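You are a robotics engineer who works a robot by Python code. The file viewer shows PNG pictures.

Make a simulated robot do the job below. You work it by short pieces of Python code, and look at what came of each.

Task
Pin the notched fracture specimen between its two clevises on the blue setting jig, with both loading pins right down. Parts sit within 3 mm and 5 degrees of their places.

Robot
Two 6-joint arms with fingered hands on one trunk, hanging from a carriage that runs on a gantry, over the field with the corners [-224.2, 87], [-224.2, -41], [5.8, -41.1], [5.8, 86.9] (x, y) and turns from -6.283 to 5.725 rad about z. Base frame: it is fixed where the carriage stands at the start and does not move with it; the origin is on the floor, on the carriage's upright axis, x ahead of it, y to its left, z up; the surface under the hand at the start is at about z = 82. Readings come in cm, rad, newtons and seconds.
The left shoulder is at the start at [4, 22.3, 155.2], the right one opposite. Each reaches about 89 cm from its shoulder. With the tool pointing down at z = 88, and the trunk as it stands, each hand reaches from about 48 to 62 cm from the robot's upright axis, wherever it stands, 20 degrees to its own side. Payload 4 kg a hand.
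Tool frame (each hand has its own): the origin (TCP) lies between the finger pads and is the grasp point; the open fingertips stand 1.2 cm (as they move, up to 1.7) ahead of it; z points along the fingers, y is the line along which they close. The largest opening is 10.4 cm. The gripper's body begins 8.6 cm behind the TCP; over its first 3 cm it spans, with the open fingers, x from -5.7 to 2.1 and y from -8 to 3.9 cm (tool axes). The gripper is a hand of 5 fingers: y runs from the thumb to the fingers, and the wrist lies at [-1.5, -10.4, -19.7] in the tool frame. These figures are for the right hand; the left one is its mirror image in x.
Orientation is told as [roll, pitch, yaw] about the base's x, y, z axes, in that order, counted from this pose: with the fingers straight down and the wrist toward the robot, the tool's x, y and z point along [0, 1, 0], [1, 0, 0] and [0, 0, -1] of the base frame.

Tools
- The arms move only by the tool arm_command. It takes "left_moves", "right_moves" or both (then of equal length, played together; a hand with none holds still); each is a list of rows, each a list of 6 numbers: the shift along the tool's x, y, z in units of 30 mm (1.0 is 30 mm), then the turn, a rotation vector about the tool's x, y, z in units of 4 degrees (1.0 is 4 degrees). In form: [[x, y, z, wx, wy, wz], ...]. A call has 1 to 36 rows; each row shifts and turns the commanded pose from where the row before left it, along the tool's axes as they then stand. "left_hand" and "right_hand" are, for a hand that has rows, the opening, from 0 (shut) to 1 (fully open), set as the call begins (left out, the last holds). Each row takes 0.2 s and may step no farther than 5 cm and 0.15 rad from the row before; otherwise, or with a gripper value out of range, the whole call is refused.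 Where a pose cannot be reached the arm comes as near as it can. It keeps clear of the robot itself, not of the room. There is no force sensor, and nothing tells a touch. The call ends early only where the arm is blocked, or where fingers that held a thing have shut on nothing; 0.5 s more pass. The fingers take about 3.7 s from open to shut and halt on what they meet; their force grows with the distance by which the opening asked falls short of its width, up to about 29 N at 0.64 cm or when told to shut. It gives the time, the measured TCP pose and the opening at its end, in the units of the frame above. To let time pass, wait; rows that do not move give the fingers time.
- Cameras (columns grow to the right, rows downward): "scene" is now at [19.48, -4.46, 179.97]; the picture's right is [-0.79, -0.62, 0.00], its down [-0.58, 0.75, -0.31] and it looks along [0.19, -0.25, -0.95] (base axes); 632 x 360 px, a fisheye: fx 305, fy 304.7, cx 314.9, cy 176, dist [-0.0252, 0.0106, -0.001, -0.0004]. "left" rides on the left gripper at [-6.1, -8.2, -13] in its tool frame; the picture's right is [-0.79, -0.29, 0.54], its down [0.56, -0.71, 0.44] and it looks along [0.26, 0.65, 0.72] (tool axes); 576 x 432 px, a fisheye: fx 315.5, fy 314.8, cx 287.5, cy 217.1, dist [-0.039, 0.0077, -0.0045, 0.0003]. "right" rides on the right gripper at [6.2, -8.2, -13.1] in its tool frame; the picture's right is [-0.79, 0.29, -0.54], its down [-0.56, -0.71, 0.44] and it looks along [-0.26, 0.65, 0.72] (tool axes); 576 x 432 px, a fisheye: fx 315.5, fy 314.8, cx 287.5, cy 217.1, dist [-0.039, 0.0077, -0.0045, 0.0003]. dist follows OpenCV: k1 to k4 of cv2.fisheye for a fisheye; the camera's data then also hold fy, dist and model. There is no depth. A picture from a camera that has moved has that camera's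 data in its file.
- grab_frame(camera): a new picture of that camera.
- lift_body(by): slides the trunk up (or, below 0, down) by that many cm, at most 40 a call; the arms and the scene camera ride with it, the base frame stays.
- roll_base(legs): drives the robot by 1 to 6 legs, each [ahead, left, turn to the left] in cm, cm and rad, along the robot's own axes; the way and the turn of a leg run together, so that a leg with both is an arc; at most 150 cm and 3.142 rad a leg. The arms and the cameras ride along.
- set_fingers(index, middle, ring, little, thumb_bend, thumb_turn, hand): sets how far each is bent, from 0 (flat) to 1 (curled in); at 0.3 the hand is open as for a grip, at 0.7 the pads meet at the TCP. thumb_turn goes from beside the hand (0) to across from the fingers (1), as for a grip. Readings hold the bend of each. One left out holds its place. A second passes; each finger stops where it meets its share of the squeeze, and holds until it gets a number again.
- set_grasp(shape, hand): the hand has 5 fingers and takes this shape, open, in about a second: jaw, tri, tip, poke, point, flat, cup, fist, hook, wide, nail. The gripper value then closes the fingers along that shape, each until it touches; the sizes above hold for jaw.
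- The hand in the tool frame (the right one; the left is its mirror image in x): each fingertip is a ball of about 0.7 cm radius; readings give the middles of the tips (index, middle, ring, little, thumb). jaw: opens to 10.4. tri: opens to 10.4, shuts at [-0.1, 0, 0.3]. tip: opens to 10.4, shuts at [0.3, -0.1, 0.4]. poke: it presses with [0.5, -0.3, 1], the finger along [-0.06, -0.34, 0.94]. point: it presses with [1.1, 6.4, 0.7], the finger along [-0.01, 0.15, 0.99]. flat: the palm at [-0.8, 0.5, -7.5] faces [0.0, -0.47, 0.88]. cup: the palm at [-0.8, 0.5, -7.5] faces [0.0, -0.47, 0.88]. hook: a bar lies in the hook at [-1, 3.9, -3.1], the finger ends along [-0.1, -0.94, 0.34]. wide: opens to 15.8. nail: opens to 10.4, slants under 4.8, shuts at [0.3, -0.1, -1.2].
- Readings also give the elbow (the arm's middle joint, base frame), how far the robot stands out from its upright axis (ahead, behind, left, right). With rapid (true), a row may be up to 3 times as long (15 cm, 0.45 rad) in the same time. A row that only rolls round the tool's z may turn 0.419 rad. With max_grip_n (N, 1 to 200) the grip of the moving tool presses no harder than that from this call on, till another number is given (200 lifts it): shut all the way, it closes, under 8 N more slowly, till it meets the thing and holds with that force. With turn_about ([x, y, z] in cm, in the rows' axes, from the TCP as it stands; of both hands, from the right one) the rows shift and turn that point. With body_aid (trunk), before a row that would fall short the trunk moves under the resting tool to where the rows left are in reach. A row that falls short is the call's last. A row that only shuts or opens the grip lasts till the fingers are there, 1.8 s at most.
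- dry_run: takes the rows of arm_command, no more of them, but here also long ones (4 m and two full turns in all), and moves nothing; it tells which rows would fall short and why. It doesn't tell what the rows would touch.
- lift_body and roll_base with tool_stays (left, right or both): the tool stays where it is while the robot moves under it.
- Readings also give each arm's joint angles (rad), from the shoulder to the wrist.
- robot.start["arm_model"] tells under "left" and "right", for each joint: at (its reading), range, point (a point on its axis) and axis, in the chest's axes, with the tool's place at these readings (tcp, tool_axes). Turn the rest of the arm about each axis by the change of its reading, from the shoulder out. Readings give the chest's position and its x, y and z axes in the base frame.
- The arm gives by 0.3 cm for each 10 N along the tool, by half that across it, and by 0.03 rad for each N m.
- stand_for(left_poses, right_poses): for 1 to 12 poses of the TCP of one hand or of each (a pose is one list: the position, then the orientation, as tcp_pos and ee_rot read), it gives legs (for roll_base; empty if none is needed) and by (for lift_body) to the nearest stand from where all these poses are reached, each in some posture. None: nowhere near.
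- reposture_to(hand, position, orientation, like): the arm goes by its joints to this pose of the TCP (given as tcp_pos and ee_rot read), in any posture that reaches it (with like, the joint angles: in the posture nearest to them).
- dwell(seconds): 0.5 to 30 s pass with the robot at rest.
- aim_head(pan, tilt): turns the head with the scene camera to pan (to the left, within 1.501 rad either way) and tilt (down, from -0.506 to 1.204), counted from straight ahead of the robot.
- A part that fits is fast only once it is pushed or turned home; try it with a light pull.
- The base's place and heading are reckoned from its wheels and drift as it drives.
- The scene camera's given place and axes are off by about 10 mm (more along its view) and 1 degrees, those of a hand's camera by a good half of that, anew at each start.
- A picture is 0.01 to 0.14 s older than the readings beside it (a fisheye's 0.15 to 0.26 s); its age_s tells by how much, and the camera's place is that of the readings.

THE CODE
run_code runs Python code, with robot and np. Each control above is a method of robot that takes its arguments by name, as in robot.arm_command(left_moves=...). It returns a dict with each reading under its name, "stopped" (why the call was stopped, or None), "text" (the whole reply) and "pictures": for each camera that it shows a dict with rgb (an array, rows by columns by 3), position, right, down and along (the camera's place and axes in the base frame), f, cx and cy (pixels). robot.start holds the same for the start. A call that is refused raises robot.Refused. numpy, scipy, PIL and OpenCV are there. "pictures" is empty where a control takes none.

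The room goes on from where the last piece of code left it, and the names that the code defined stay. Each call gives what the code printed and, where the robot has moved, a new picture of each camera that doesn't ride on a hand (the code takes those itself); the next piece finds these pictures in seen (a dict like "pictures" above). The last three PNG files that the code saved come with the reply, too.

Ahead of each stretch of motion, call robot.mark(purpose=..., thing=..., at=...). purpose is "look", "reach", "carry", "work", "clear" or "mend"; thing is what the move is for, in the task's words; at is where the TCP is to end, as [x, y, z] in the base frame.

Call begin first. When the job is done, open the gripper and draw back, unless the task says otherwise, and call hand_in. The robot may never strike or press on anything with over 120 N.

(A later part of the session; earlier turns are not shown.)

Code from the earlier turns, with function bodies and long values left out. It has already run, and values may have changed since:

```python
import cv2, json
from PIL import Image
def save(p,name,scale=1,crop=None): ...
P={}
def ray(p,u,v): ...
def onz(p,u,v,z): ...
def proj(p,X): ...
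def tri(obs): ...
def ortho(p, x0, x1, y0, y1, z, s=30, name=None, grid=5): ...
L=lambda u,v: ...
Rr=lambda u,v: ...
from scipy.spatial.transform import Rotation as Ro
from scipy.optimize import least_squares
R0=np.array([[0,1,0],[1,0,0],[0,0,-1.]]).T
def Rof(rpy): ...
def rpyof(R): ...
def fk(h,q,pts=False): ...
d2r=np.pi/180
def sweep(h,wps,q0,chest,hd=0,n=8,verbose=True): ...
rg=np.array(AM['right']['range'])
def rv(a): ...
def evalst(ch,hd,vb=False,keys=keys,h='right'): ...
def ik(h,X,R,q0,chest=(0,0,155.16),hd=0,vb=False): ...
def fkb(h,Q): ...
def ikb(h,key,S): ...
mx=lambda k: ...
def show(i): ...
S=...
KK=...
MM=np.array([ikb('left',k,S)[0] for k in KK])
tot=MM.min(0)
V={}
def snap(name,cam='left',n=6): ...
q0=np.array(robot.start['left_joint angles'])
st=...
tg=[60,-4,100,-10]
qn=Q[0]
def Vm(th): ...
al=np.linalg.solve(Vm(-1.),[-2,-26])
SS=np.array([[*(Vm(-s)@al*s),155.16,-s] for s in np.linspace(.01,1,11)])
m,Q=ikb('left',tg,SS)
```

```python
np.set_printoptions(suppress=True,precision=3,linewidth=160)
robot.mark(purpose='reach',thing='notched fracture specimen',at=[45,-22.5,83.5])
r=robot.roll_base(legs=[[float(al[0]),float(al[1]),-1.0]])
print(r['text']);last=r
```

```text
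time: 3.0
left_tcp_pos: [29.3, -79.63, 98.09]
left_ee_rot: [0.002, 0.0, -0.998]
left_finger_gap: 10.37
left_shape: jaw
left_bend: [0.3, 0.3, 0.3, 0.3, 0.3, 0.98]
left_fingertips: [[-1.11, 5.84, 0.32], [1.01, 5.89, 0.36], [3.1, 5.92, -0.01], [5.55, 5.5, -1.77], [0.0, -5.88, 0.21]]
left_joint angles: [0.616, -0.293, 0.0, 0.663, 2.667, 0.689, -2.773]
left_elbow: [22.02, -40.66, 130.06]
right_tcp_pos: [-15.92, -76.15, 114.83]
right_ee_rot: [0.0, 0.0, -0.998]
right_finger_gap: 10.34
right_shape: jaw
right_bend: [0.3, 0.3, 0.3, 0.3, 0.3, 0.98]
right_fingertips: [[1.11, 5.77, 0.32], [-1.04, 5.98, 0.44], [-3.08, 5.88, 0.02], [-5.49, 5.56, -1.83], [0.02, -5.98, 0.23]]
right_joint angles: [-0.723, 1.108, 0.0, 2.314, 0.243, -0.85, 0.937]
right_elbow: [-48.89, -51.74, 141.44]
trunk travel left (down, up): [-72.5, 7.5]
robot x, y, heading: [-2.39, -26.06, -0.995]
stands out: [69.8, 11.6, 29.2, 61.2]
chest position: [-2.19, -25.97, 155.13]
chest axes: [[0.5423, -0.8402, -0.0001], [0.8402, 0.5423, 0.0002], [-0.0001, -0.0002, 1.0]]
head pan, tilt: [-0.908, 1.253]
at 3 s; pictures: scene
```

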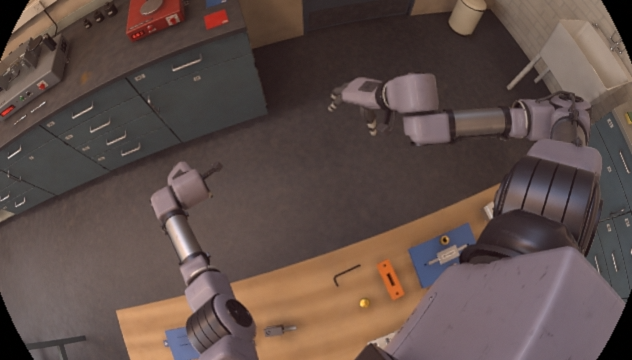

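```python
ST=np.array([[-2.19,-25.97,155.13,-0.998]])
def chk(k):
    m,Q=ikb('left',k,ST);print(k,m.round(2),Q[0].round(2));return Q[0]
for k in [[40,-24,98,-10],[45,-22.5,90,0],[45,-22.5,83.3,0],[60.4,-14.5,96,0],[60.4,-14.5,96,-30],[60.4,-14.5,88,-30],[69,-14,88,0],[69,-14,96,0],[69,-14,88,-20],[52,-14,98,0],[31,-10,96,-212],[45,-30,98,-180],[20,-31,97,-97]]: chk(k)
qn=chk([40,-24,98,-10]);Rz=Ro.from_euler('z',ST[0,3]).as_matrix()
for s in np.linspace(0,1,11):
    x,r=fk('left',q0+(qn-q0)*s);x=Rz@x+ST[0,:3];r=Rz@r;print(np.round(x,1),np.round(x+r@[-6.1,-8.2,-13],1),np.round(x+r@[0,-6,1],1))
```

```text
[40, -24, 98, -10] [0.43] [-0.73  0.1   0.    1.95 -0.56 -0.88  1.19]
[45, -22.5, 90, 0] [0.59] [-0.56  0.18  0.    1.57 -0.6  -0.8   1.5 ]
[45, -22.5, 83.3, 0] [0.41] [-0.43  0.16  0.    1.22 -0.79 -0.61  1.7 ]
[60.4, -14.5, 96, 0] [0.53] [-0.62  0.7   0.    1.56 -0.13 -0.74  1.57]
[60.4, -14.5, 96, -30] [0.1] [-0.71  0.81  0.    1.49 -0.02 -0.3   1.18]
[60.4, -14.5, 88, -30] [0.01] [-0.45  0.59  0.    1.18  0.21 -0.21  0.69]
[69, -14, 88, 0] [0.2] [-0.15  0.57  0.    0.85 -0.06 -0.4   1.23]
[69, -14, 96, 0] [0.44] [-0.41  0.76  0.    1.31  0.08 -0.64  1.35]
[69, -14, 88, -20] [0.06] [-0.17  0.63  0.    0.89  0.49 -0.26  0.46]
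[52, -14, 98, 0] [0.32] [-0.83  0.65  0.    1.81 -0.3  -0.85  1.72]
[31, -10, 96, -212] [0.24] [-0.73  0.5   0.    2.01  0.77 -1.77 -2.51]
[45, -30, 98, -180] [0.14] [-0.06  0.51  0.    1.59  1.07 -1.86 -2.06]
[20, -31, 97, -97] [0.21] [-0.82 -0.19  0.    2.17  0.43 -0.94 -1.05]
[40, -24, 98, -10] [0.43] [-0.73  0.1   0.    1.95 -0.56 -0.88  1.19]
[ 29.4 -79.6  98. ] [ 19.8 -76.  111. ] [ 26.1 -74.6  97. ]
[ 35.1 -77.   95.6] [ 23.3 -73.3 106.6] [ 31.2 -73.   93.3]
[ 38.9 -73.9  94.7] [ 26.  -69.1 103.8] [ 34.9 -70.8  91.3]
[ 40.4 -70.3  94.3] [ 27.4 -63.7 102.1] [ 36.6 -67.6  90.4]
[ 40.  -65.9  93.8] [ 28.  -57.5 101.3] [ 36.3 -63.3  89.7]
[ 38.5 -60.5  92.7] [ 28.1 -51.  101.3] [ 34.7 -57.5  89. ]
[ 36.9 -54.   91.3] [ 28.2 -44.8 102.1] [ 32.9 -50.4  88.5]
[ 36.  -46.4  90.5] [ 28.5 -39.5 103.5] [ 31.6 -42.6  88.7]
[ 36.3 -38.4  90.9] [ 29.  -35.1 105.4] [ 31.3 -34.9  90.1]
[ 37.7 -30.7  93.2] [ 29.8 -31.6 107.7] [ 32.2 -28.2  92.8]
[ 40. -24.  98.] [ 30.9 -28.6 111. ] [ 34.1 -23.   97. ]
at 3 s; pictures: none, as the robot has not moved
```

```python
tg=[39,-26,100.5,-10];qn=chk(tg)
r=robot.aim_head(pan=1.0,tilt=1.2)
r=robot.reposture_to(hand='left',position=tg[:3],orientation=[0,0,tg[3]*d2r],like=[float(v) for v in qn]);print(r['text'])
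r=robot.set_grasp(shape='tri',hand='left');last=r
CMD=[np.array(tg[:3],float),Rof([0,0,tg[3]*d2r])]
def brief(r): print({k:v for k,v in r.items() if k.startswith('left_') and k not in('left_elbow','left_shape') or k in('stopped','time','chest position')})
def snap(name,cam='left',n=7):
    rs=[robot.grab_frame(camera=cam) for i in range(n)]
    p=dict(rs[-1]['pictures'][cam]);p['rgb']=np.mean([r['pictures'][cam]['rgb'] for r in rs[2:]],0).round().astype(np.uint8)
    p['rd']={k:v for k,v in last.items() if k not in('pictures','text')};p['allpos']=np.array([r['pictures'][cam]['position'] for r in rs])
    V[name]=p;return p
brief(r)
```

```text
[39, -26, 100.5, -10] [0.42] [-0.71  0.02  0.    2.04 -0.56 -0.95  1.08]
time: 9.8
left_tcp_pos: [39.02, -26.02, 100.46]
left_ee_rot: [-0.002, -0.001, -0.178]
left_finger_gap: 10.35
left_shape: jaw
left_bend: [0.3, 0.3, 0.3, 0.3, 0.3, 0.98]
left_fingertips: [[-1.11, 5.84, 0.32], [1.01, 5.89, 0.36], [3.1, 5.92, -0.01], [5.55, 5.5, -1.77], [0.0, -5.88, 0.21]]
left_joint angles: [-0.709, 0.026, 0.0, 2.042, -0.56, -0.948, 1.084]
left_elbow: [8.51, -0.13, 127.03]
right_tcp_pos: [-15.96, -76.2, 114.85]
right_ee_rot: [0.0, 0.0, -0.998]
right_finger_gap: 10.34
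right_shape: jaw
right_bend: [0.3, 0.3, 0.3, 0.3, 0.3, 0.98]
right_fingertips: [[1.11, 5.77, 0.32], [-1.04, 5.98, 0.44], [-3.08, 5.88, 0.02], [-5.49, 5.56, -1.83], [0.02, -5.98, 0.23]]
right_joint angles: [-0.723, 1.108, 0.0, 2.314, 0.243, -0.85, 0.937]
right_elbow: [-48.85, -51.63, 141.7]
trunk travel left (down, up): [-72.5, 7.5]
robot x, y, heading: [-2.41, -26.08, -0.995]
stands out: [42.3, 22.5, 43.5, 61.3]
chest position: [-2.21, -26.01, 155.12]
chest axes: [[0.542, -0.8404, 0.0], [0.8404, 0.542, 0.0], [0.0, 0.0, 1.0]]
head pan, tilt: [0.998, 1.201]
{'stopped': None, 'time': 10.7, 'left_tcp_pos': [38.99, -26.05, 100.42], 'left_ee_rot': [-0.001, -0.003, -0.179], 'left_finger_gap': 10.42, 'left_bend': [0.3, 0.3, 0.93, 0.93, 0.3, 0.98], 'left_fingertips': [[-1.11, 5.84, 0.32], [1.01, 5.89, 0.36], [2.67, -0.81, -5.09], [4.18, -1.07, -5.68], [0.0, -5.88, 0.21]], 'left_joint angles': [-0.709, 0.024, 0.0, 2.042, -0.56, -0.948, 1.082], 'chest position': [-2.21, -26.01, 155.12]}
at 11 s; pictures: scene
```

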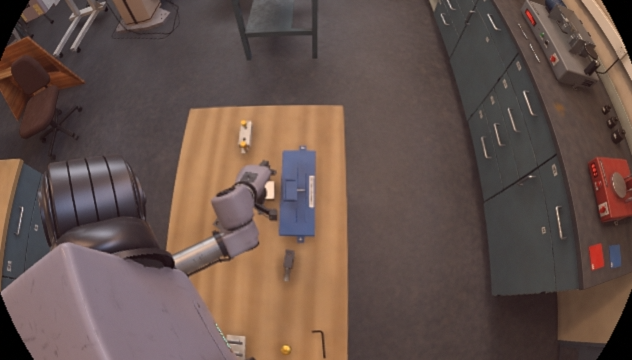

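```python
p=snap('l1');print(p['allpos']);save(p,'l.png',2.5);snap('s1','scene');ortho(p,28,75,-45,-8,82,28,'o1.png');
```

```text
[[ 29.8  -30.67 113.42]
 [ 29.8  -30.67 113.42]
 [ 29.8  -30.67 113.42]
 [ 29.8  -30.67 113.42]
 [ 29.8  -30.67 113.42]
 [ 29.8  -30.67 113.42]
 [ 29.8  -30.67 113.42]]
at 11 s; pictures: l.png, o1.png
```

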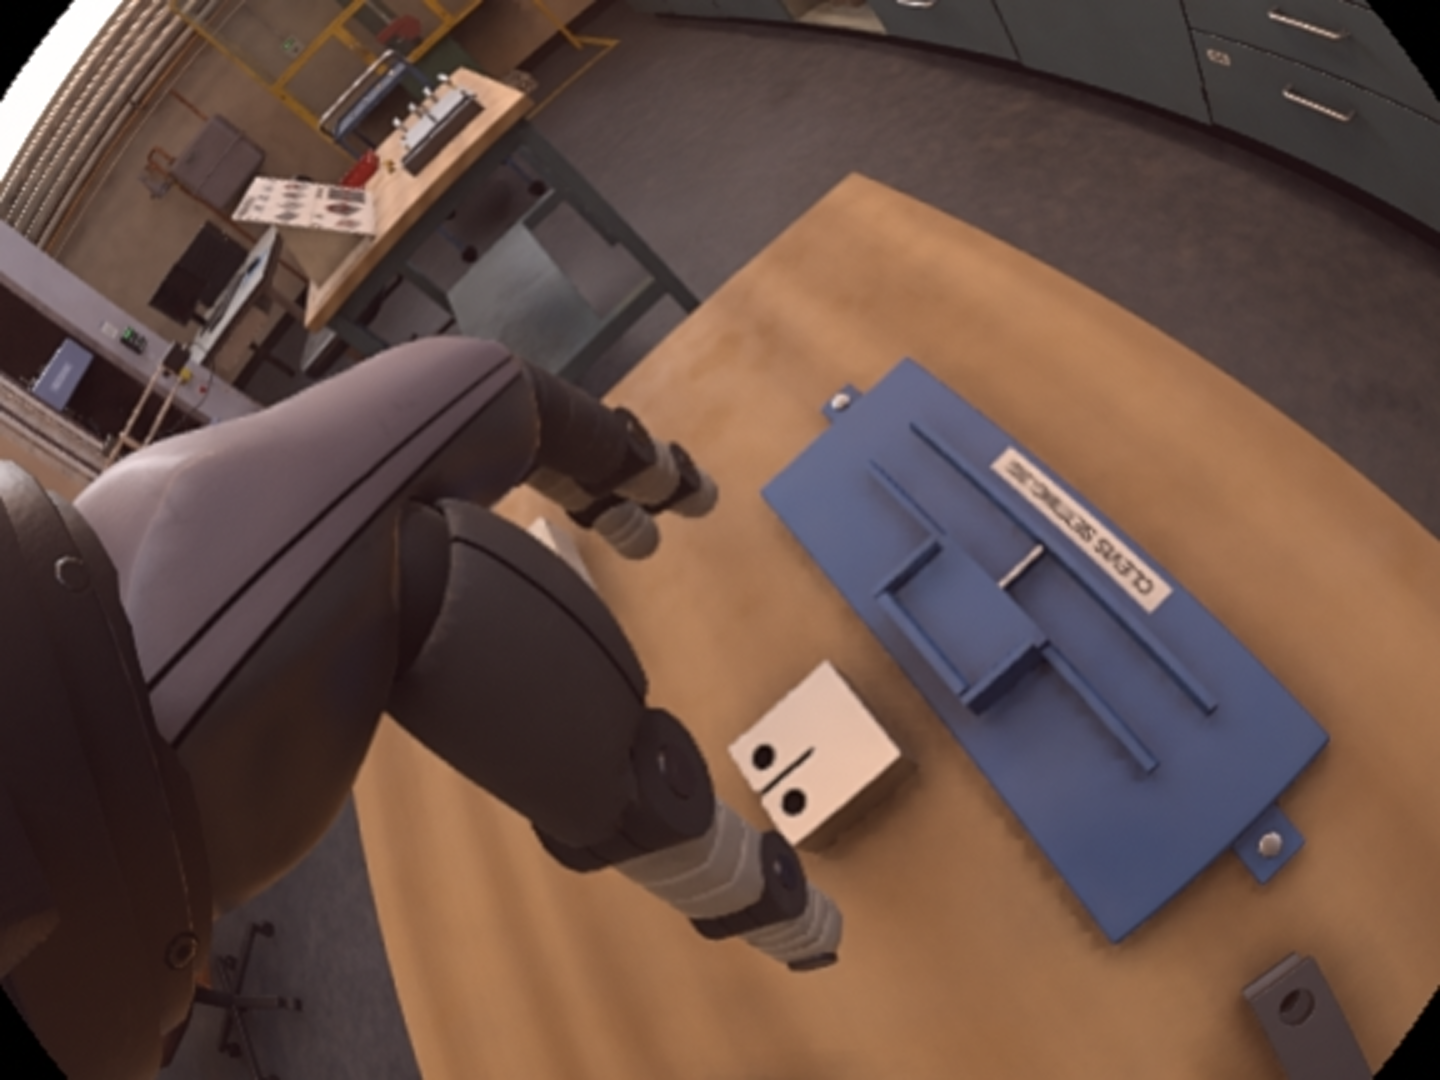

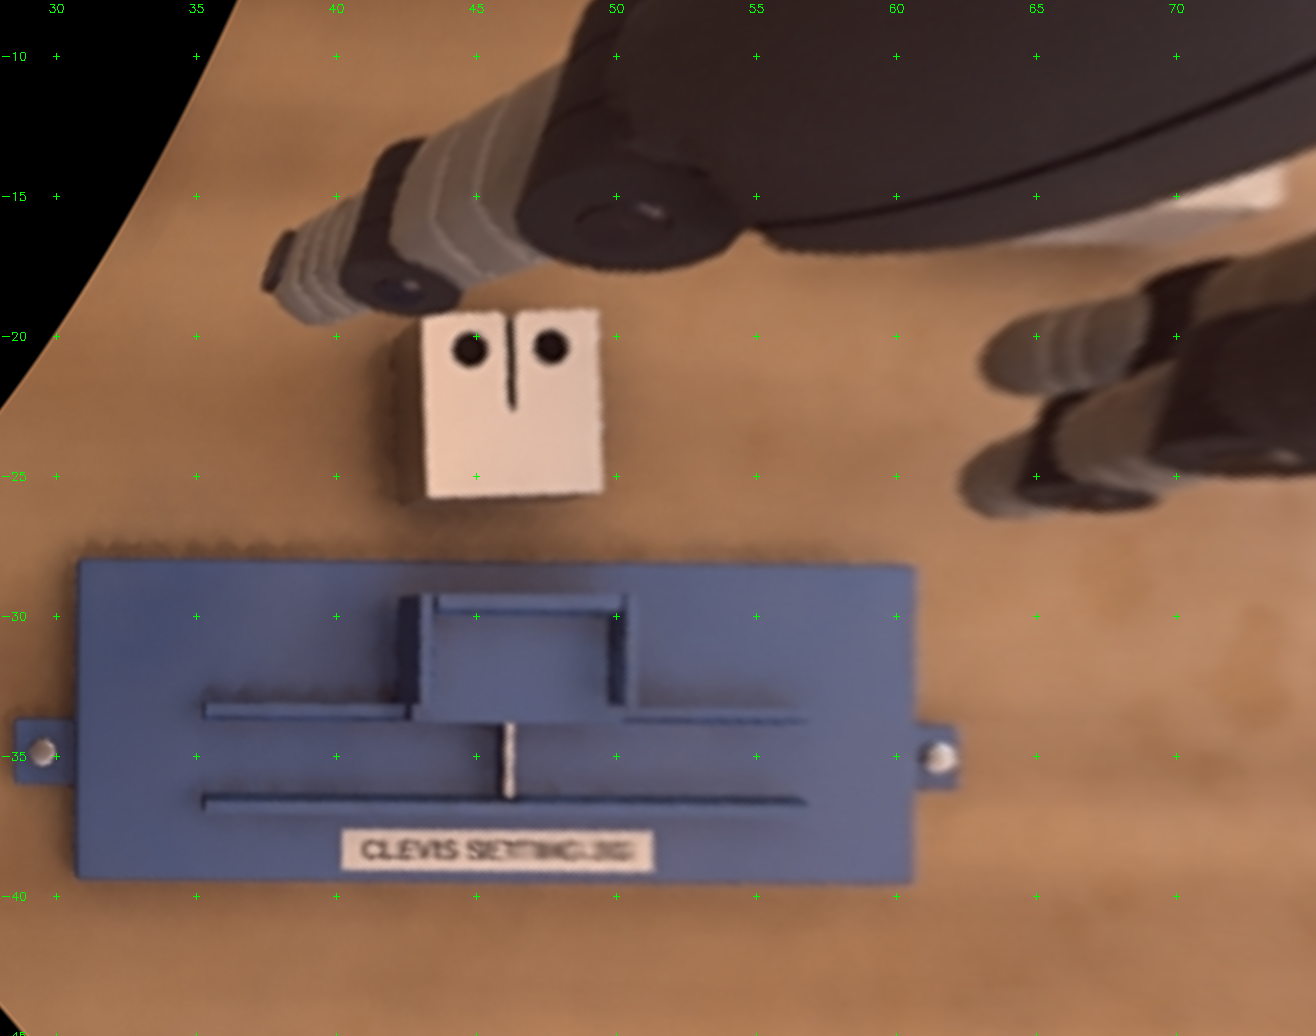

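```python
from scipy.interpolate import PchipInterpolator
def plan(wps,step=2.6,ang=.135,minrows=1,ease=True):
    # wps: [x,y,z,yaw_deg(,roll_deg,pitch_deg)], yaw unwrapped
    W=np.array([CW]+[list(w)+[0]*(6-len(w)) for w in wps],float)
    d=np.maximum(np.linalg.norm(np.diff(W[:,:3],axis=0),axis=1)/step,np.linalg.norm(np.diff(W[:,3:],axis=0),axis=1)*d2r/ang)+1e-6
    f=PchipInterpolator(np.r_[0,np.cumsum(d)],W);D=f(np.linspace(0,d.sum(),600))
    dd=np.maximum(np.linalg.norm(np.diff(D[:,:3],axis=0),axis=1)/step,np.linalg.norm(np.diff(D[:,3:],axis=0),axis=1)*d2r/ang)+1e-9
    s=np.r_[0,np.cumsum(dd)];n=max(minrows,1)
    while True:
        i=np.arange(n);w=np.minimum(1,np.minimum(i+1,n-i)/3.) if ease else np.ones(n)
        if w.sum()>=s[-1]:break
        n+=1
    t=np.cumsum(w)/w.sum()*s[-1]
    return np.array([np.interp(t,s,D[:,j]) for j in range(6)]).T
Rw=lambda w:Rof([w[4]*d2r,w[5]*d2r,w[3]*d2r])
def rows_of(Pth,start):
    rows=[];a=np.array(start,float)
    for b in Pth:
        Ra=Rw(a);rows.append([float(v) for v in np.r_[Ra.T@(b[:3]-a[:3])/3,Ro.from_matrix(Ra.T@Rw(b)).as_rotvec()/d2r/4]]);a=b
    return rows
def pathcheck(Pth,vb=False):
    q=np.array(last['left_joint angles']);mm=9;sg=9;mj=0;we=0
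    for b in Pth:
        q2,e=ik('left',b[:3],Rw(b),q,ST[0,:3],ST[0,3]);mj=max(mj,np.abs(q2-q).max());q=q2;we=max(we,e)
        mg=np.minimum(q-rg[:,0],rg[:,1]-q);mg[2]=9;mm=min(mm,mg.min());sg=min(sg,abs(q[5]))
        if vb: print(b[:4].round(1),q.round(2),round(e,2))
    return dict(n=len(Pth),err=round(we,2),margin=round(mm,2),sing=round(sg,2),maxstep=round(mj,2))
def move(wps,hand=None,step=2.6,ang=.135,minrows=1,ease=True,**kw):
    global CW,last
    Pth=plan(wps,step,ang,minrows,ease);c=pathcheck(Pth)
    assert c['err']<.1,c
    for i in range(0,len(Pth),36):
        a=dict(left_moves=rows_of(Pth[i:i+36],CW),**kw)
        if hand is not None: a['left_hand']=hand
        last=robot.arm_command(**a);CW=list(Pth[i:i+36][-1])
        if last['stopped']: print(last['text']);break
    print(c,np.round(CW,2));brief(last)
    if not last['text'].startswith('time'): print(last['text'][:400])
    return last
CW=[39,-26,100.5,-10,0,0]
r=move([[45.1,-23,89,1.5]],hand=.8)
print(r['text'][-300:])
p=snap('l2');save(p,'l.png',2.5);ortho(p,34,64,-42,-16,82,40,'o1.png');
```

```text
{'n': 8, 'err': np.float64(0.01), 'margin': np.float64(0.43), 'sing': np.float64(0.8), 'maxstep': np.float64(0.09)} [ 45.1 -23.   89.    1.5   0.    0. ]
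{'stopped': None, 'time': 12.7, 'left_tcp_pos': [45.16, -23.06, 88.93], 'left_ee_rot': [0.0, -0.004, 0.029], 'left_finger_gap': 8.35, 'left_bend': [0.38, 0.38, 0.95, 0.96, 0.38, 0.98], 'left_fingertips': [[-1.02, 4.8, 0.41], [1.01, 4.85, 0.39], [2.63, -0.66, -5.56], [4.19, -1.03, -6.2], [-0.01, -5.06, 0.27]], 'left_joint angles': [-0.52, 0.169, 0.0, 1.513, -0.628, -0.791, 1.538], 'chest position': [-2.21, -26.0, 155.12]}
z of: [3.84, -1.92]
trunk travel left (down, up): [-72.5, 7.5]
robot x, y, heading: [-2.41, -26.08, -0.995]
stands out: [42.3, 17.3, 48.7, 61.2]
chest position: [-2.21, -26.0, 155.12]
chest axes: [[0.542, -0.8404, -0.0001], [0.8404, 0.542, 0.0], [0.0001, -0.0001, 1.0]]
head pan, tilt: [0.998, 1.201]
at 13 s; pictures: scene, l.png, o1.png
```

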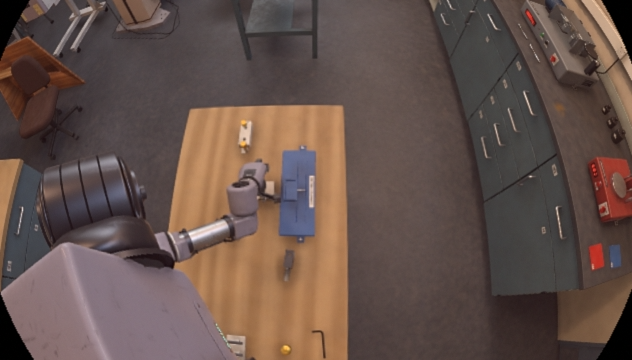

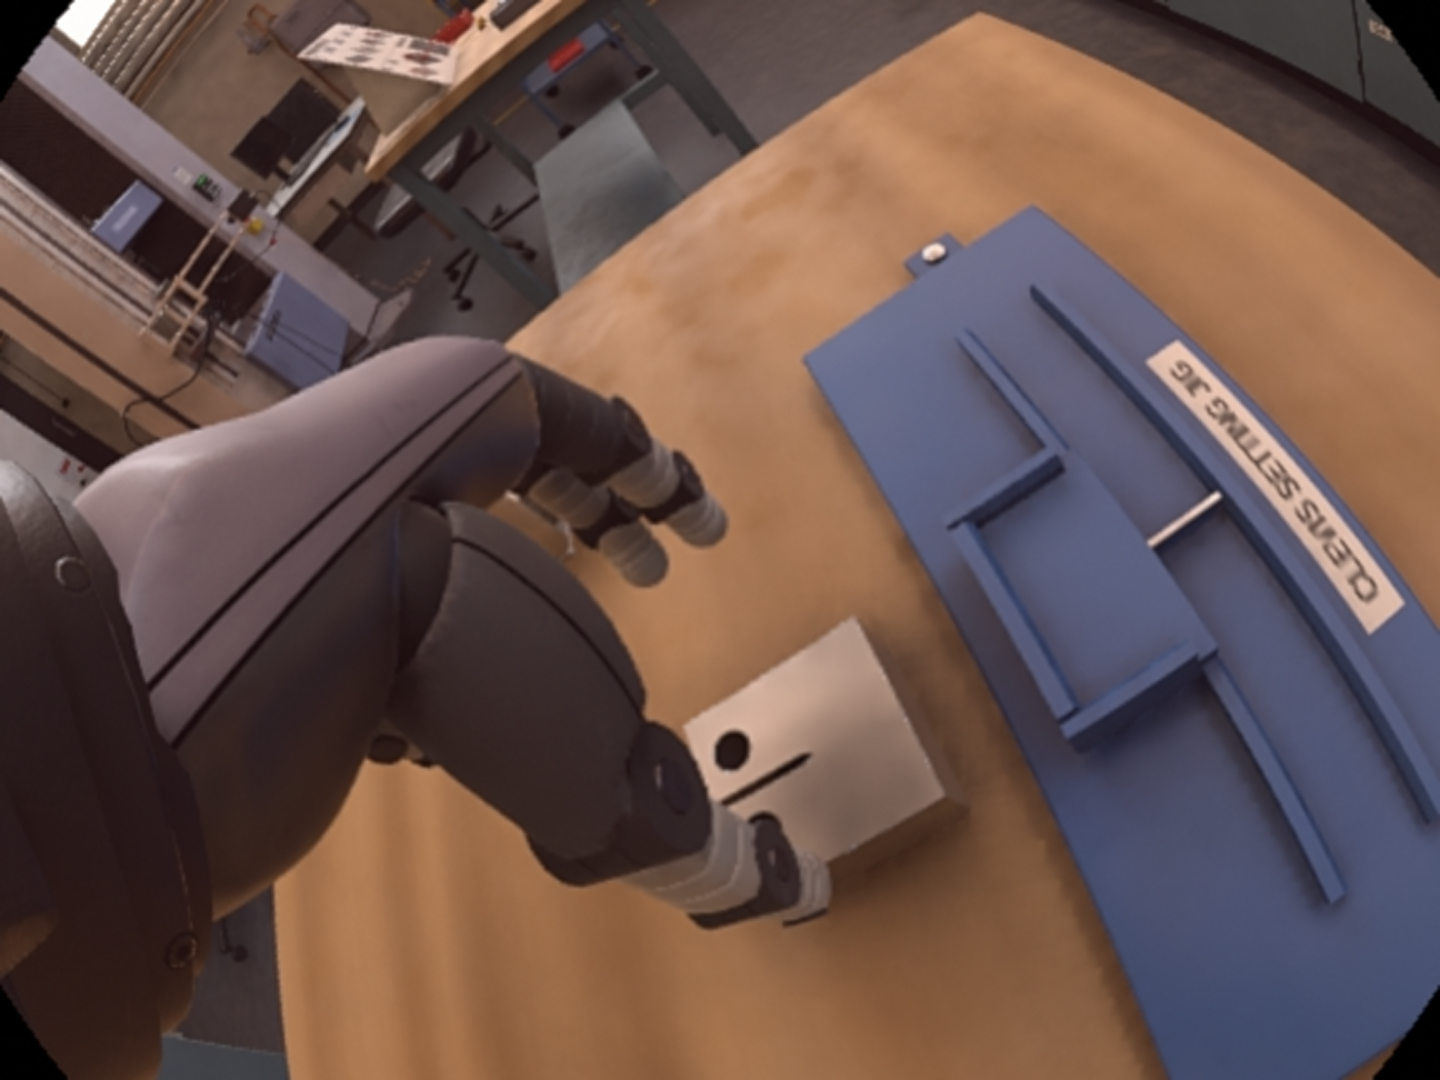

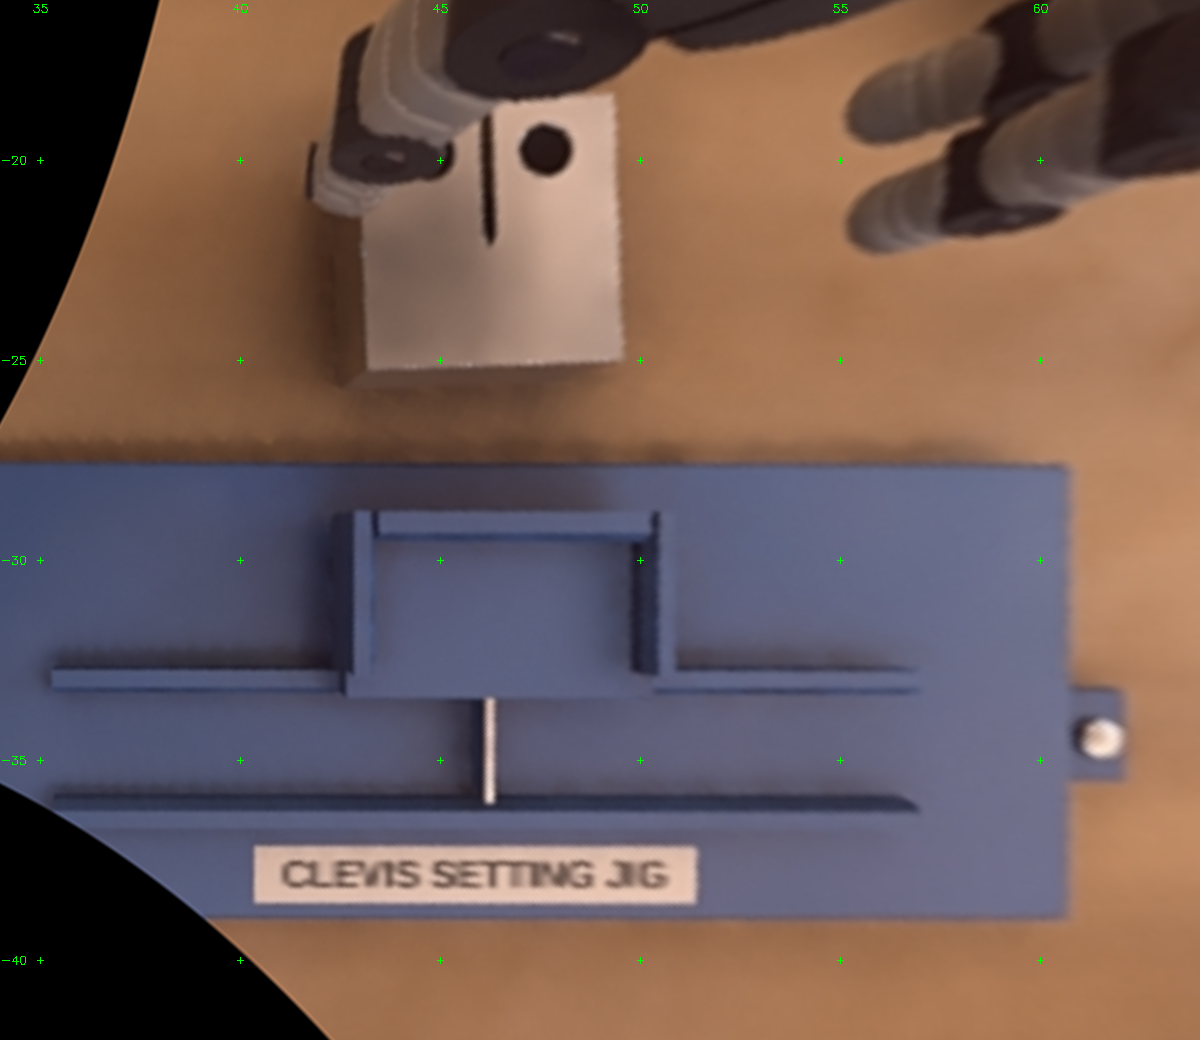

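```python
print(last['text'])
def zoom(p,x0,y0,x1,y1,s,name,gain=1.0,lines=None,pts=None):
    im=np.clip(p['rgb'][y0:y1,x0:x1].astype(float)*gain,0,255).astype(np.uint8)
    im=cv2.resize(im,None,fx=s,fy=s,interpolation=cv2.INTER_CUBIC)
    T=lambda uv:((np.asarray(uv)-[x0,y0]+.5)*s-.5)
    for x in range(-(-x0//10)*10,x1,10):
        u=int(T([x,0])[0]);cv2.line(im,(u,0),(u,6),(0,255,0));cv2.putText(im,str(x),(u-12,18),0,.4,(0,255,0))
    for y in range(-(-y0//10)*10,y1,10):
        v=int(T([0,y])[1]);cv2.line(im,(0,v),(6,v),(0,255,0));cv2.putText(im,str(y),(8,v+4),0,.4,(0,255,0))
    for l in lines or []: cv2.polylines(im,[np.round(T(l)*16).astype(np.int32)],False,(0,255,0),1,cv2.LINE_AA,4)
    if pts is not None:
        for q in pts: cv2.circle(im,tuple(int(v) for v in np.round(T(q))),1,(255,0,0),-1)
    Image.fromarray(im).save(name)
zoom(V['l2'],365,165,505,310,8,'z1.png',1.7)
zoom(V['l2'],225,170,400,380,6,'z2.png',1.3)
zoom(V['l1'],280,200,440,350,8,'z3.png',1.3)
```

```text
time: 12.7
left_tcp_pos: [45.16, -23.06, 88.93]
left_ee_rot: [0.0, -0.004, 0.029]
left_finger_gap: 8.35
left_shape: tri
left_bend: [0.38, 0.38, 0.95, 0.96, 0.38, 0.98]
left_fingertips: [[-1.02, 4.8, 0.41], [1.01, 4.85, 0.39], [2.63, -0.66, -5.56], [4.19, -1.03, -6.2], [-0.01, -5.06, 0.27]]
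left_joint angles: [-0.52, 0.169, 0.0, 1.513, -0.628, -0.791, 1.538]
left_elbow: [15.9, -2.43, 124.17]
right_tcp_pos: [-15.97, -76.19, 114.85]
right_ee_rot: [0.0, 0.0, -0.998]
right_finger_gap: 10.34
right_shape: jaw
right_bend: [0.3, 0.3, 0.3, 0.3, 0.3, 0.98]
right_fingertips: [[1.11, 5.77, 0.32], [-1.04, 5.98, 0.44], [-3.08, 5.88, 0.02], [-5.49, 5.56, -1.83], [0.02, -5.98, 0.23]]
right_joint angles: [-0.723, 1.108, 0.0, 2.314, 0.243, -0.85, 0.937]
right_elbow: [-48.65, -51.5, 141.29]
left joints allow a turn about the tool's z of: [3.84, -1.92]
trunk travel left (down, up): [-72.5, 7.5]
robot x, y, heading: [-2.41, -26.08, -0.995]
stands out: [42.3, 17.3, 48.7, 61.2]
chest position: [-2.21, -26.0, 155.12]
chest axes: [[0.542, -0.8404, -0.0001], [0.8404, 0.542, 0.0], [0.0001, -0.0001, 1.0]]
head pan, tilt: [0.998, 1.201]
at 13 s; pictures: z1.png, z2.png, z3.png
```

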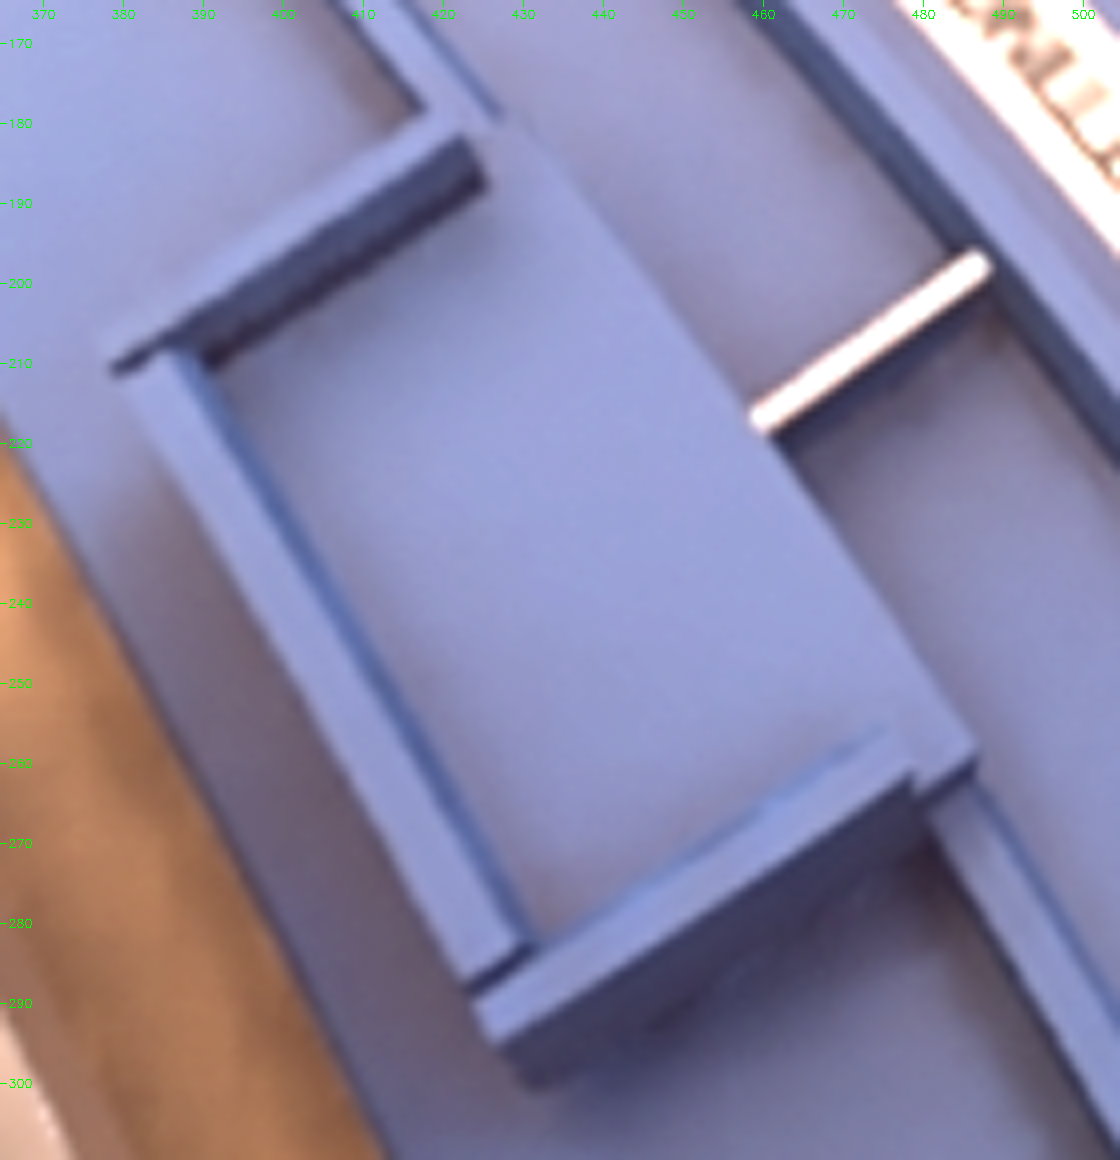

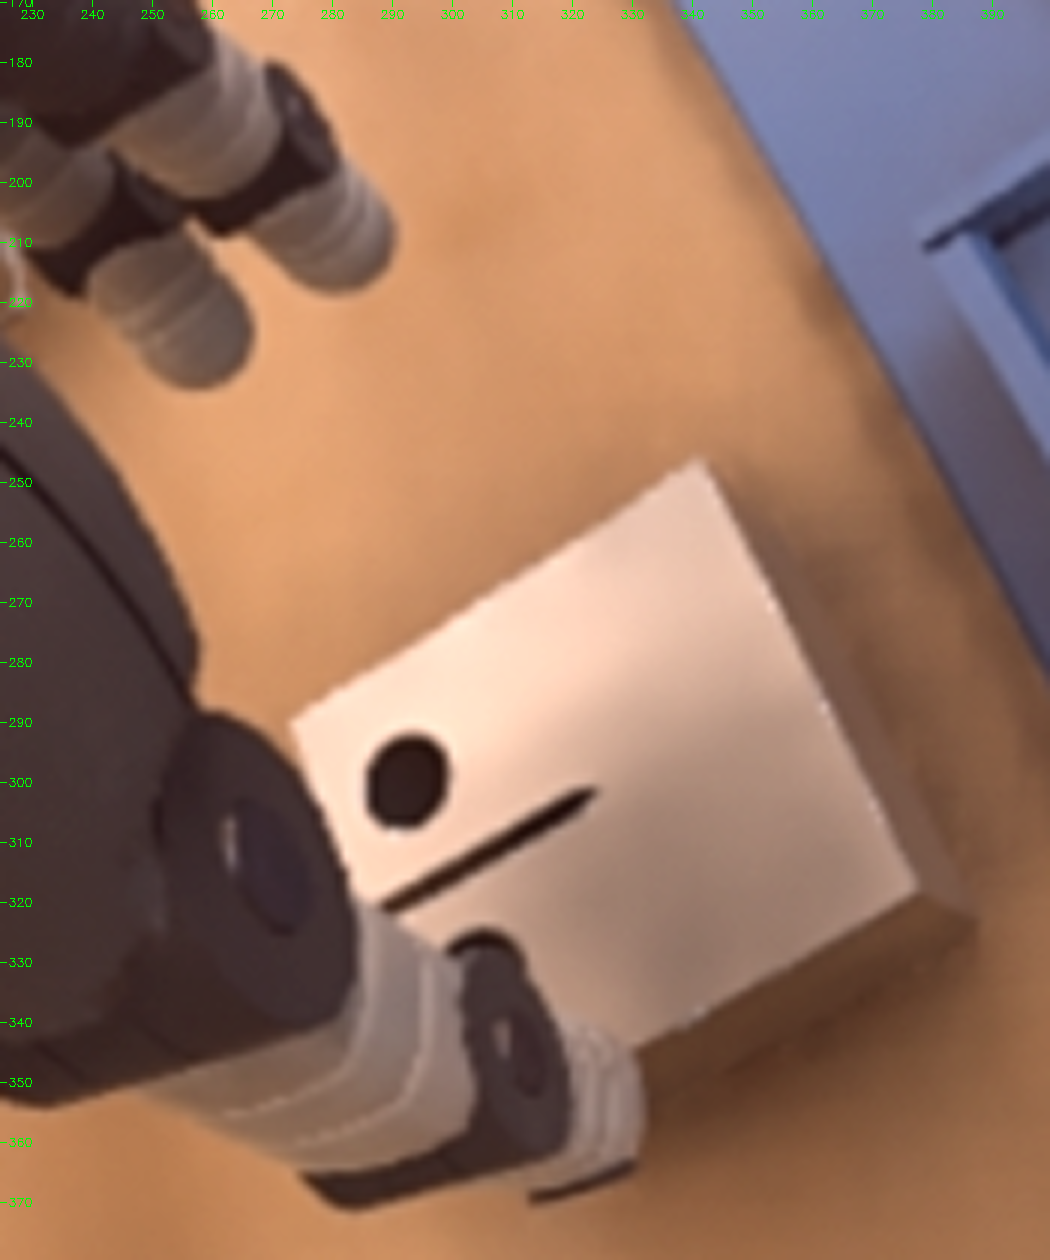

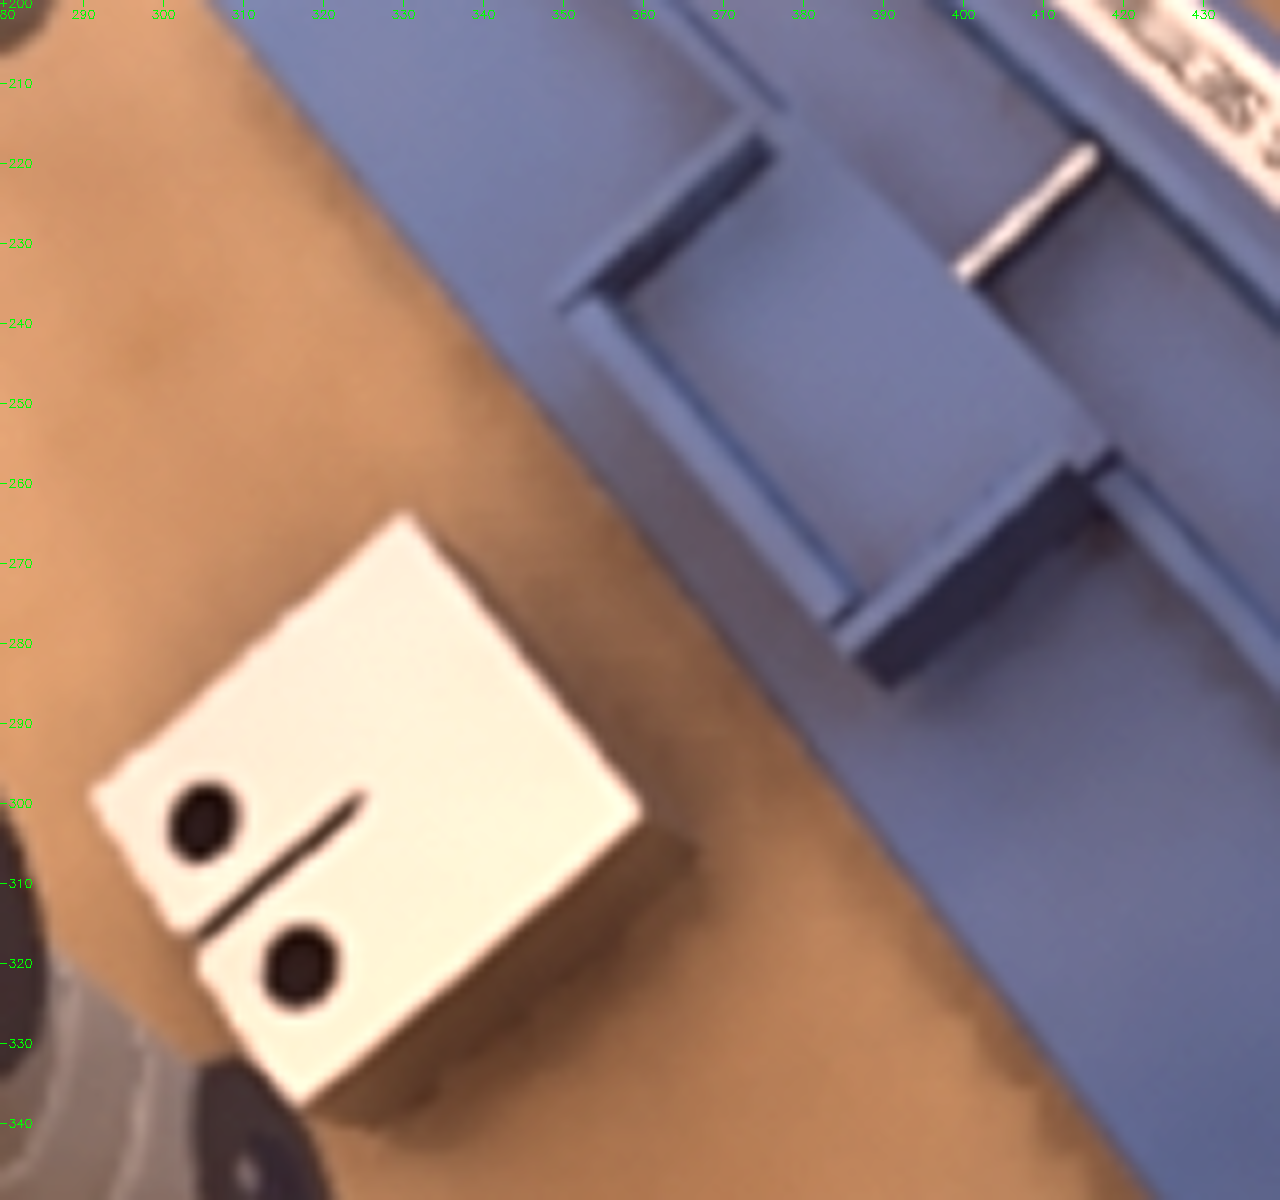

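```python
PR={};SG={}
def par(n,v,s): PR[n]=float(v);SG[n]=(float(v),s)
for n in 'xyz': par('mt'+n,0,.6);par('mr'+n,0,.012)
for n,v,s in [('jx',45.5,3),('jy',-34.7,3),('jz',82.4,2),('ja',0,.1),('pl',14.8,2),('py0',-4.5,2),('py1',6.8,2),('lx',5.4,2),('ly0',-4,2),('ly1',-2.6,2),('sw',.15,.2),('sz',.5,.5),
  ('cw',1.35,.5),('ci',1.5,.5),('co',1.9,.5),('rh',.6,.5),('rl',10.3,1),('sh',.9,.5),('sf',1.35,.5),('so',3.7,1),('wh',1.7,1),('wi',3.3,1),('pw',3.1,1),('wf',1.8,1),('bo',5.5,1),('bh',1.5,1),('bi',5.1,1),('bp',5,1),
  ('tz',81.9,1),('tx',80,3),('ty',-50,3),('Sw',3,.3),('Sl',3.125,.3),('St',2.5,.5),('Shx',1.375,.2),('Shy',1.875,.2),('Sr',.6,.2)]: par(n,v,s)
def addpose(n,x,y,z,a,s=(3,3,3,.2),tilt=None):
    for k,v,ss in zip(['x','y','z','a'],[x,y,z,a],s): par(n+k,v,ss)
    if tilt: par(n+'u',0,tilt);par(n+'v',0,tilt)
def pose(p,n): 
    R=rv(np.array([0,0,p[n+'a']]))
    if n+'u' in p: R=rv(np.array([p[n+'u'],p[n+'v'],0]))@R
    return R,np.array([p[n+'x'],p[n+'y'],p[n+'z']])
def W(p,n,X): R,t=pose(p,n);return np.asarray(X,float)@R.T+t
def addview(n,free=False):
    v=V[n];v['free']=free
    for k in 'xyz': par(n+'t'+k,0,1.5 if free else .04);par(n+'r'+k,0,.03 if free else .0015)
    if not free:
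        v['Rh']=Rof(v['rd']['left_ee_rot']);v['th']=np.array(v['rd']['left_tcp_pos'])
def camR(v): return np.array([v['right'],v['down'],v['along']]).T
for n in('l1','l2'):
    addview(n);v=V[n];print(v['Rh'].T@(v['position']-v['th']),(v['Rh'].T@camR(v)).ravel())
addview('r0',True)
MT=np.mean([V[n]['Rh'].T@(V[n]['position']-V[n]['th']) for n in('l1','l2')],0)
MR=Ro.from_matrix(np.array([V[n]['Rh'].T@camR(V[n]) for n in('l1','l2')])).mean().as_matrix()
g3=lambda p,n:np.array([p[n+'x'],p[n+'y'],p[n+'z']])
def hand(p,n):
    v=V[n];Rh=Ro.from_matrix(camR(v)).as_matrix()@MR.T if 'Rh2' not in v else v['Rh2'];v['Rh2']=Rh
    return rv(g3(p,n+'r'))@Rh,v['th']+g3(p,n+'t')
def cam(n,p=None):
    p=p or PR;v=V[n]
    if v['free']: R=rv(g3(p,n+'r'))@camR(v);t=v['position']+g3(p,n+'t')
    else:
        Rh,th=hand(p,n);R=Rh@rv(g3(p,'mr'))@MR;t=th+Rh@(MT+g3(p,'mt'))
    return dict(rgb=v['rgb'],f=v['f'],fy=v['fy'],cx=v['cx'],cy=v['cy'],dist=v['dist'],position=t,right=R[:,0],down=R[:,1],along=R[:,2])
OBS=[]  # (view, frame, code, uv, normal or None, sigma, tag)
def ev(p,view,frame,code):
    X=np.array(eval(code,GL,p),float)
    if frame=='w': return X
    if frame=='t': Rh,th=hand(p,view);return X@Rh.T+th
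    if frame.startswith('h'): Rh,th=hand(p,view);return W(p,frame,X)@(Rh@R0.T).T+th
    return W(p,frame,X)
def seg(a,b,s): a=np.array(a,float);b=np.array(b,float);return a+np.asarray(s)[:,None]*(b-a)
def circ(c,r,s): s=np.asarray(s)*2*np.pi;return np.array(c,float)+r*np.c_[np.cos(s),np.sin(s),0*s]
GL=dict(seg=seg,circ=circ,np=np)
def pt(view,frame,code,uv,sig=.4,tag='pt'): OBS.append((view,frame,compile('[['+code+']]','c','eval'),np.array([uv],float),None,sig,tag+':'+code))
Z=lambda x0,y0,s:(lambda u,v:(x0+(u+.5)/s-.5,y0+(v+.5)/s-.5))
def resid(p,obs,split=False):
    C={};out=[]
    for view,frame,code,uv,nm,sig,tag in obs:
        if view not in C: C[view]=cam(view,p)
        d=proj(C[view],ev(p,view,frame,code))-uv
        out.append((d.ravel() if nm is None else (d*nm).sum(1))/(1 if split else sig))
    return out if split else np.concatenate(out)
SD={}
def solve(keys=None,obs=None,nfev=12):
    obs=obs or OBS;keys=keys or list(PR);m=np.array([SG[k][0] for k in keys]);s=np.array([SG[k][1] for k in keys])
    def f(x):
        p=dict(PR);p.update(zip(keys,m+x*s));r=resid(p,obs)
        r=np.sign(r)*np.sqrt(4*np.log1p(r*r/4))
        return np.r_[r,x]
    o=least_squares(f,(np.array([PR[k] for k in keys])-m)/s,max_nfev=nfev,diff_step=None,x_scale='jac')
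    PR.update(zip(keys,map(float,m+o.x*s)));SD.update(zip(keys,np.sqrt(np.diag(np.linalg.inv(o.jac.T@o.jac)))*s));return o.cost
def sh(*pre): print({k:'%.3f~%.3f'%(PR[k],SD.get(k,0)) for k in PR if any(k.startswith(a) for a in pre)})
def rep(th=.7,obs=None):
    obs=obs or OBS
    for o,r in zip(obs,resid(PR,obs,True)):
        if np.sqrt(np.mean(r**2))>th: print(o[0],o[6],r.round(1) if len(r)<3 else (len(r),r.mean().round(2),r.std().round(2)))
z=Z(0,0,2.5)
for c,a,b,rr in [('pl,py1,0',(761,492),(803,359),(573,45)),('pl,py0,0',(908,357),(1033,205),(833,232)),('-pl,py0,0',(1328,737),None,(438,995)),('-pl,py1,0',(1114,937),None,(87,778)),
   ('lx,ly1,0.02',(991,466),(1146,361),(677,403)),('lx,ly0,0.02',(1010,447),(1178,341),(713,426)),('-lx,ly0,0.02',(1172,591),(1404,602),(558,717)),('-lx,ly1,0.02',(1150,613),(1371,633),(520,694))]:
    pt('l1','j',c,z(*a),.5);pt('r0','j',c,Z(70,170,5)(*rr),.5)
    if b: pt('l2','j',c,z(*b),.5)
pt('l1','w','tx,ty,tz',z(855,172),.7);pt('l2','w','tx,ty,tz',z(981,13),.7)
z1=Z(365,165,8);z2=Z(225,170,6);z3=Z(280,200,8);zr=Z(120,215,12)
for c,a,b,rr in [('-so,bo,wh',(497,1046),(853,661),(172,590)),('-so,wf,wh',(913,770),(1070,461),(415,738)),('-so,sf,sh',(977,754),(1117,447),(460,790)),('-so,bo,0',(530,1090),(884,690),(155,620)),
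   ('wi,wf,wh',(464,133),(757,131),(694,302)),('pw,wf,sh',(489,185),(776,156),(676,337)),('wi,bo,wh',(107,366),(555,302),(455,147)),('-wi,bo,wh',(470,1003),(834,636),None),('pw,bp,sh',(222,368),(612,297),None),('0,-cw,sz',(985,256),(1095,147),(770,690)),('-so,wf,sh',(920,794),(1085,474),None)]:
    pt('l2','j',c,z1(*a),.5 if c!='pw,bp,sh' else 2);pt('l1','j',c,z3(*b),.5 if c!='pw,bp,sh' else 2)
    if rr: pt('r0','j',c,zr(*rr),.6)
addpose('S0',45.1,-23,84.3,np.pi+.03)   # specimen frame: top face centre, holes toward -y
for c,a,b,rr in [('-Sw,Sl,0',(701,456),(405,511),(335,237)),('Sw,Sl,0',(918,888),(646,812),(232,391)),('-Sw,-Sl,0',(289,722),(87,795),(177,127)),('Sw,-Sl,0',None,(299,1107),(66,272)),('-Shx,-Shy,0',(408,782),(204,822),(177,186)),('Shx,-Shy,0',None,(301,967),(127,256)),('Sw,Sl,-St',(976,918),(698,850),None)]:
    if a: pt('l2','S0',c,z2(*a))
    pt('l1','S0',c,z3(*b))
    if rr: pt('r0','S0',c,Z(70,170,5)(*rr))
print(solve(nfev=40));sh('');rep()
for n in('l1','l2'):
    print(n,proj(cam(n),ev(PR,n,'t',str(V[n]['rd']['left_fingertips']))).round(1).tolist())
```

```text
[ -6.195  -8.182 -13.018] [-0.788  0.559  0.257 -0.29  -0.706  0.647  0.543  0.435  0.718]
[ -6.055  -8.157 -13.073] [-0.79   0.559  0.254 -0.291 -0.705  0.647  0.54   0.437  0.719]
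37.44797735509806
{'mtx': '-0.114~0.362', 'mrx': '-0.003~0.004', 'mty': '-1.224~0.391', 'mry': '-0.001~0.004', 'mtz': '-0.434~0.484', 'mrz': '-0.015~0.009', 'jx': '44.877~0.432', 'jy': '-34.649~0.477', 'jz': '82.169~0.509', 'ja': '0.011~0.009', 'pl': '14.964~0.110', 'py0': '-4.546~0.292', 'py1': '6.883~0.293', 'lx': '5.591~0.045', 'ly0': '-4.136~0.291', 'ly1': '-2.763~0.290', 'sw': '0.150~0.200', 'sz': '0.823~0.075', 'cw': '1.391~0.289', 'ci': '1.500~0.500', 'co': '1.900~0.500', 'rh': '0.600~0.500', 'rl': '10.300~1.000', 'sh': '1.320~0.087', 'sf': '1.343~0.288', 'so': '3.658~0.038', 'wh': '1.992~0.063', 'wi': '3.301~0.034', 'pw': '3.150~0.064', 'wf': '1.945~0.288', 'bo': '5.699~0.290', 'bh': '1.500~1.000', 'bi': '5.100~1.000', 'bp': '4.921~0.311', 'tz': '81.005~0.646', 'tx': '80.055~1.130', 'ty': '-49.354~0.742', 'Sw': '3.012~0.032', 'Sl': '3.134~0.031', 'St': '2.212~0.096', 'Shx': '1.383~0.026', 'Shy': '1.891~0.029', 'Sr': '0.600~0.200', 'l1tx': '0.002~0.039', 'l1rx': '-0.000~0.001', 'l1ty': '0.027~0.039', 'l1ry': '0.000~0.001', 'l1tz': '0.001~0.039', 'l1rz': '0.002~0.001', 'l2tx': '-0.002~0.039', 'l2rx': '0.000~0.001', 'l2ty': '-0.028~0.039', 'l2ry': '-0.000~0.001', 'l2tz': '0.001~0.039', 'l2rz': '-0.002~0.001', 'r0tx': '0.224~0.498', 'r0rx': '-0.009~0.009', 'r0ty': '0.455~0.517', 'r0ry': '0.013~0.007', 'r0tz': '-0.466~0.532', 'r0rz': '0.012~0.010', 'S0x': '44.442~0.367', 'S0y': '-22.361~0.358', 'S0z': '83.596~0.526', 'S0a': '3.192~0.010'}
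l1 pt:-pl,py0,0 [-0.3 -1.3]
r0 pt:-so,bo,wh [-0.4 -1.4]
r0 pt:-so,wf,wh [0.9 1. ]
l2 pt:-so,bo,0 [0.3 1. ]
l1 pt:-so,bo,0 [0.8 0.9]
l1 pt:wi,bo,wh [0.6 0.9]
l1 pt:pw,bp,sh [1.6 0.1]
l1 [[275.4, 187.6], [251.6, 205.0], [182.2, 269.6], [154.0, 284.3], [318.9, 362.4]]
l2 [[279.1, 199.4], [254.9, 215.8], [174.9, 263.1], [145.2, 280.2], [314.4, 347.6]]
at 13 s; pictures: none, as the robot has not moved
```

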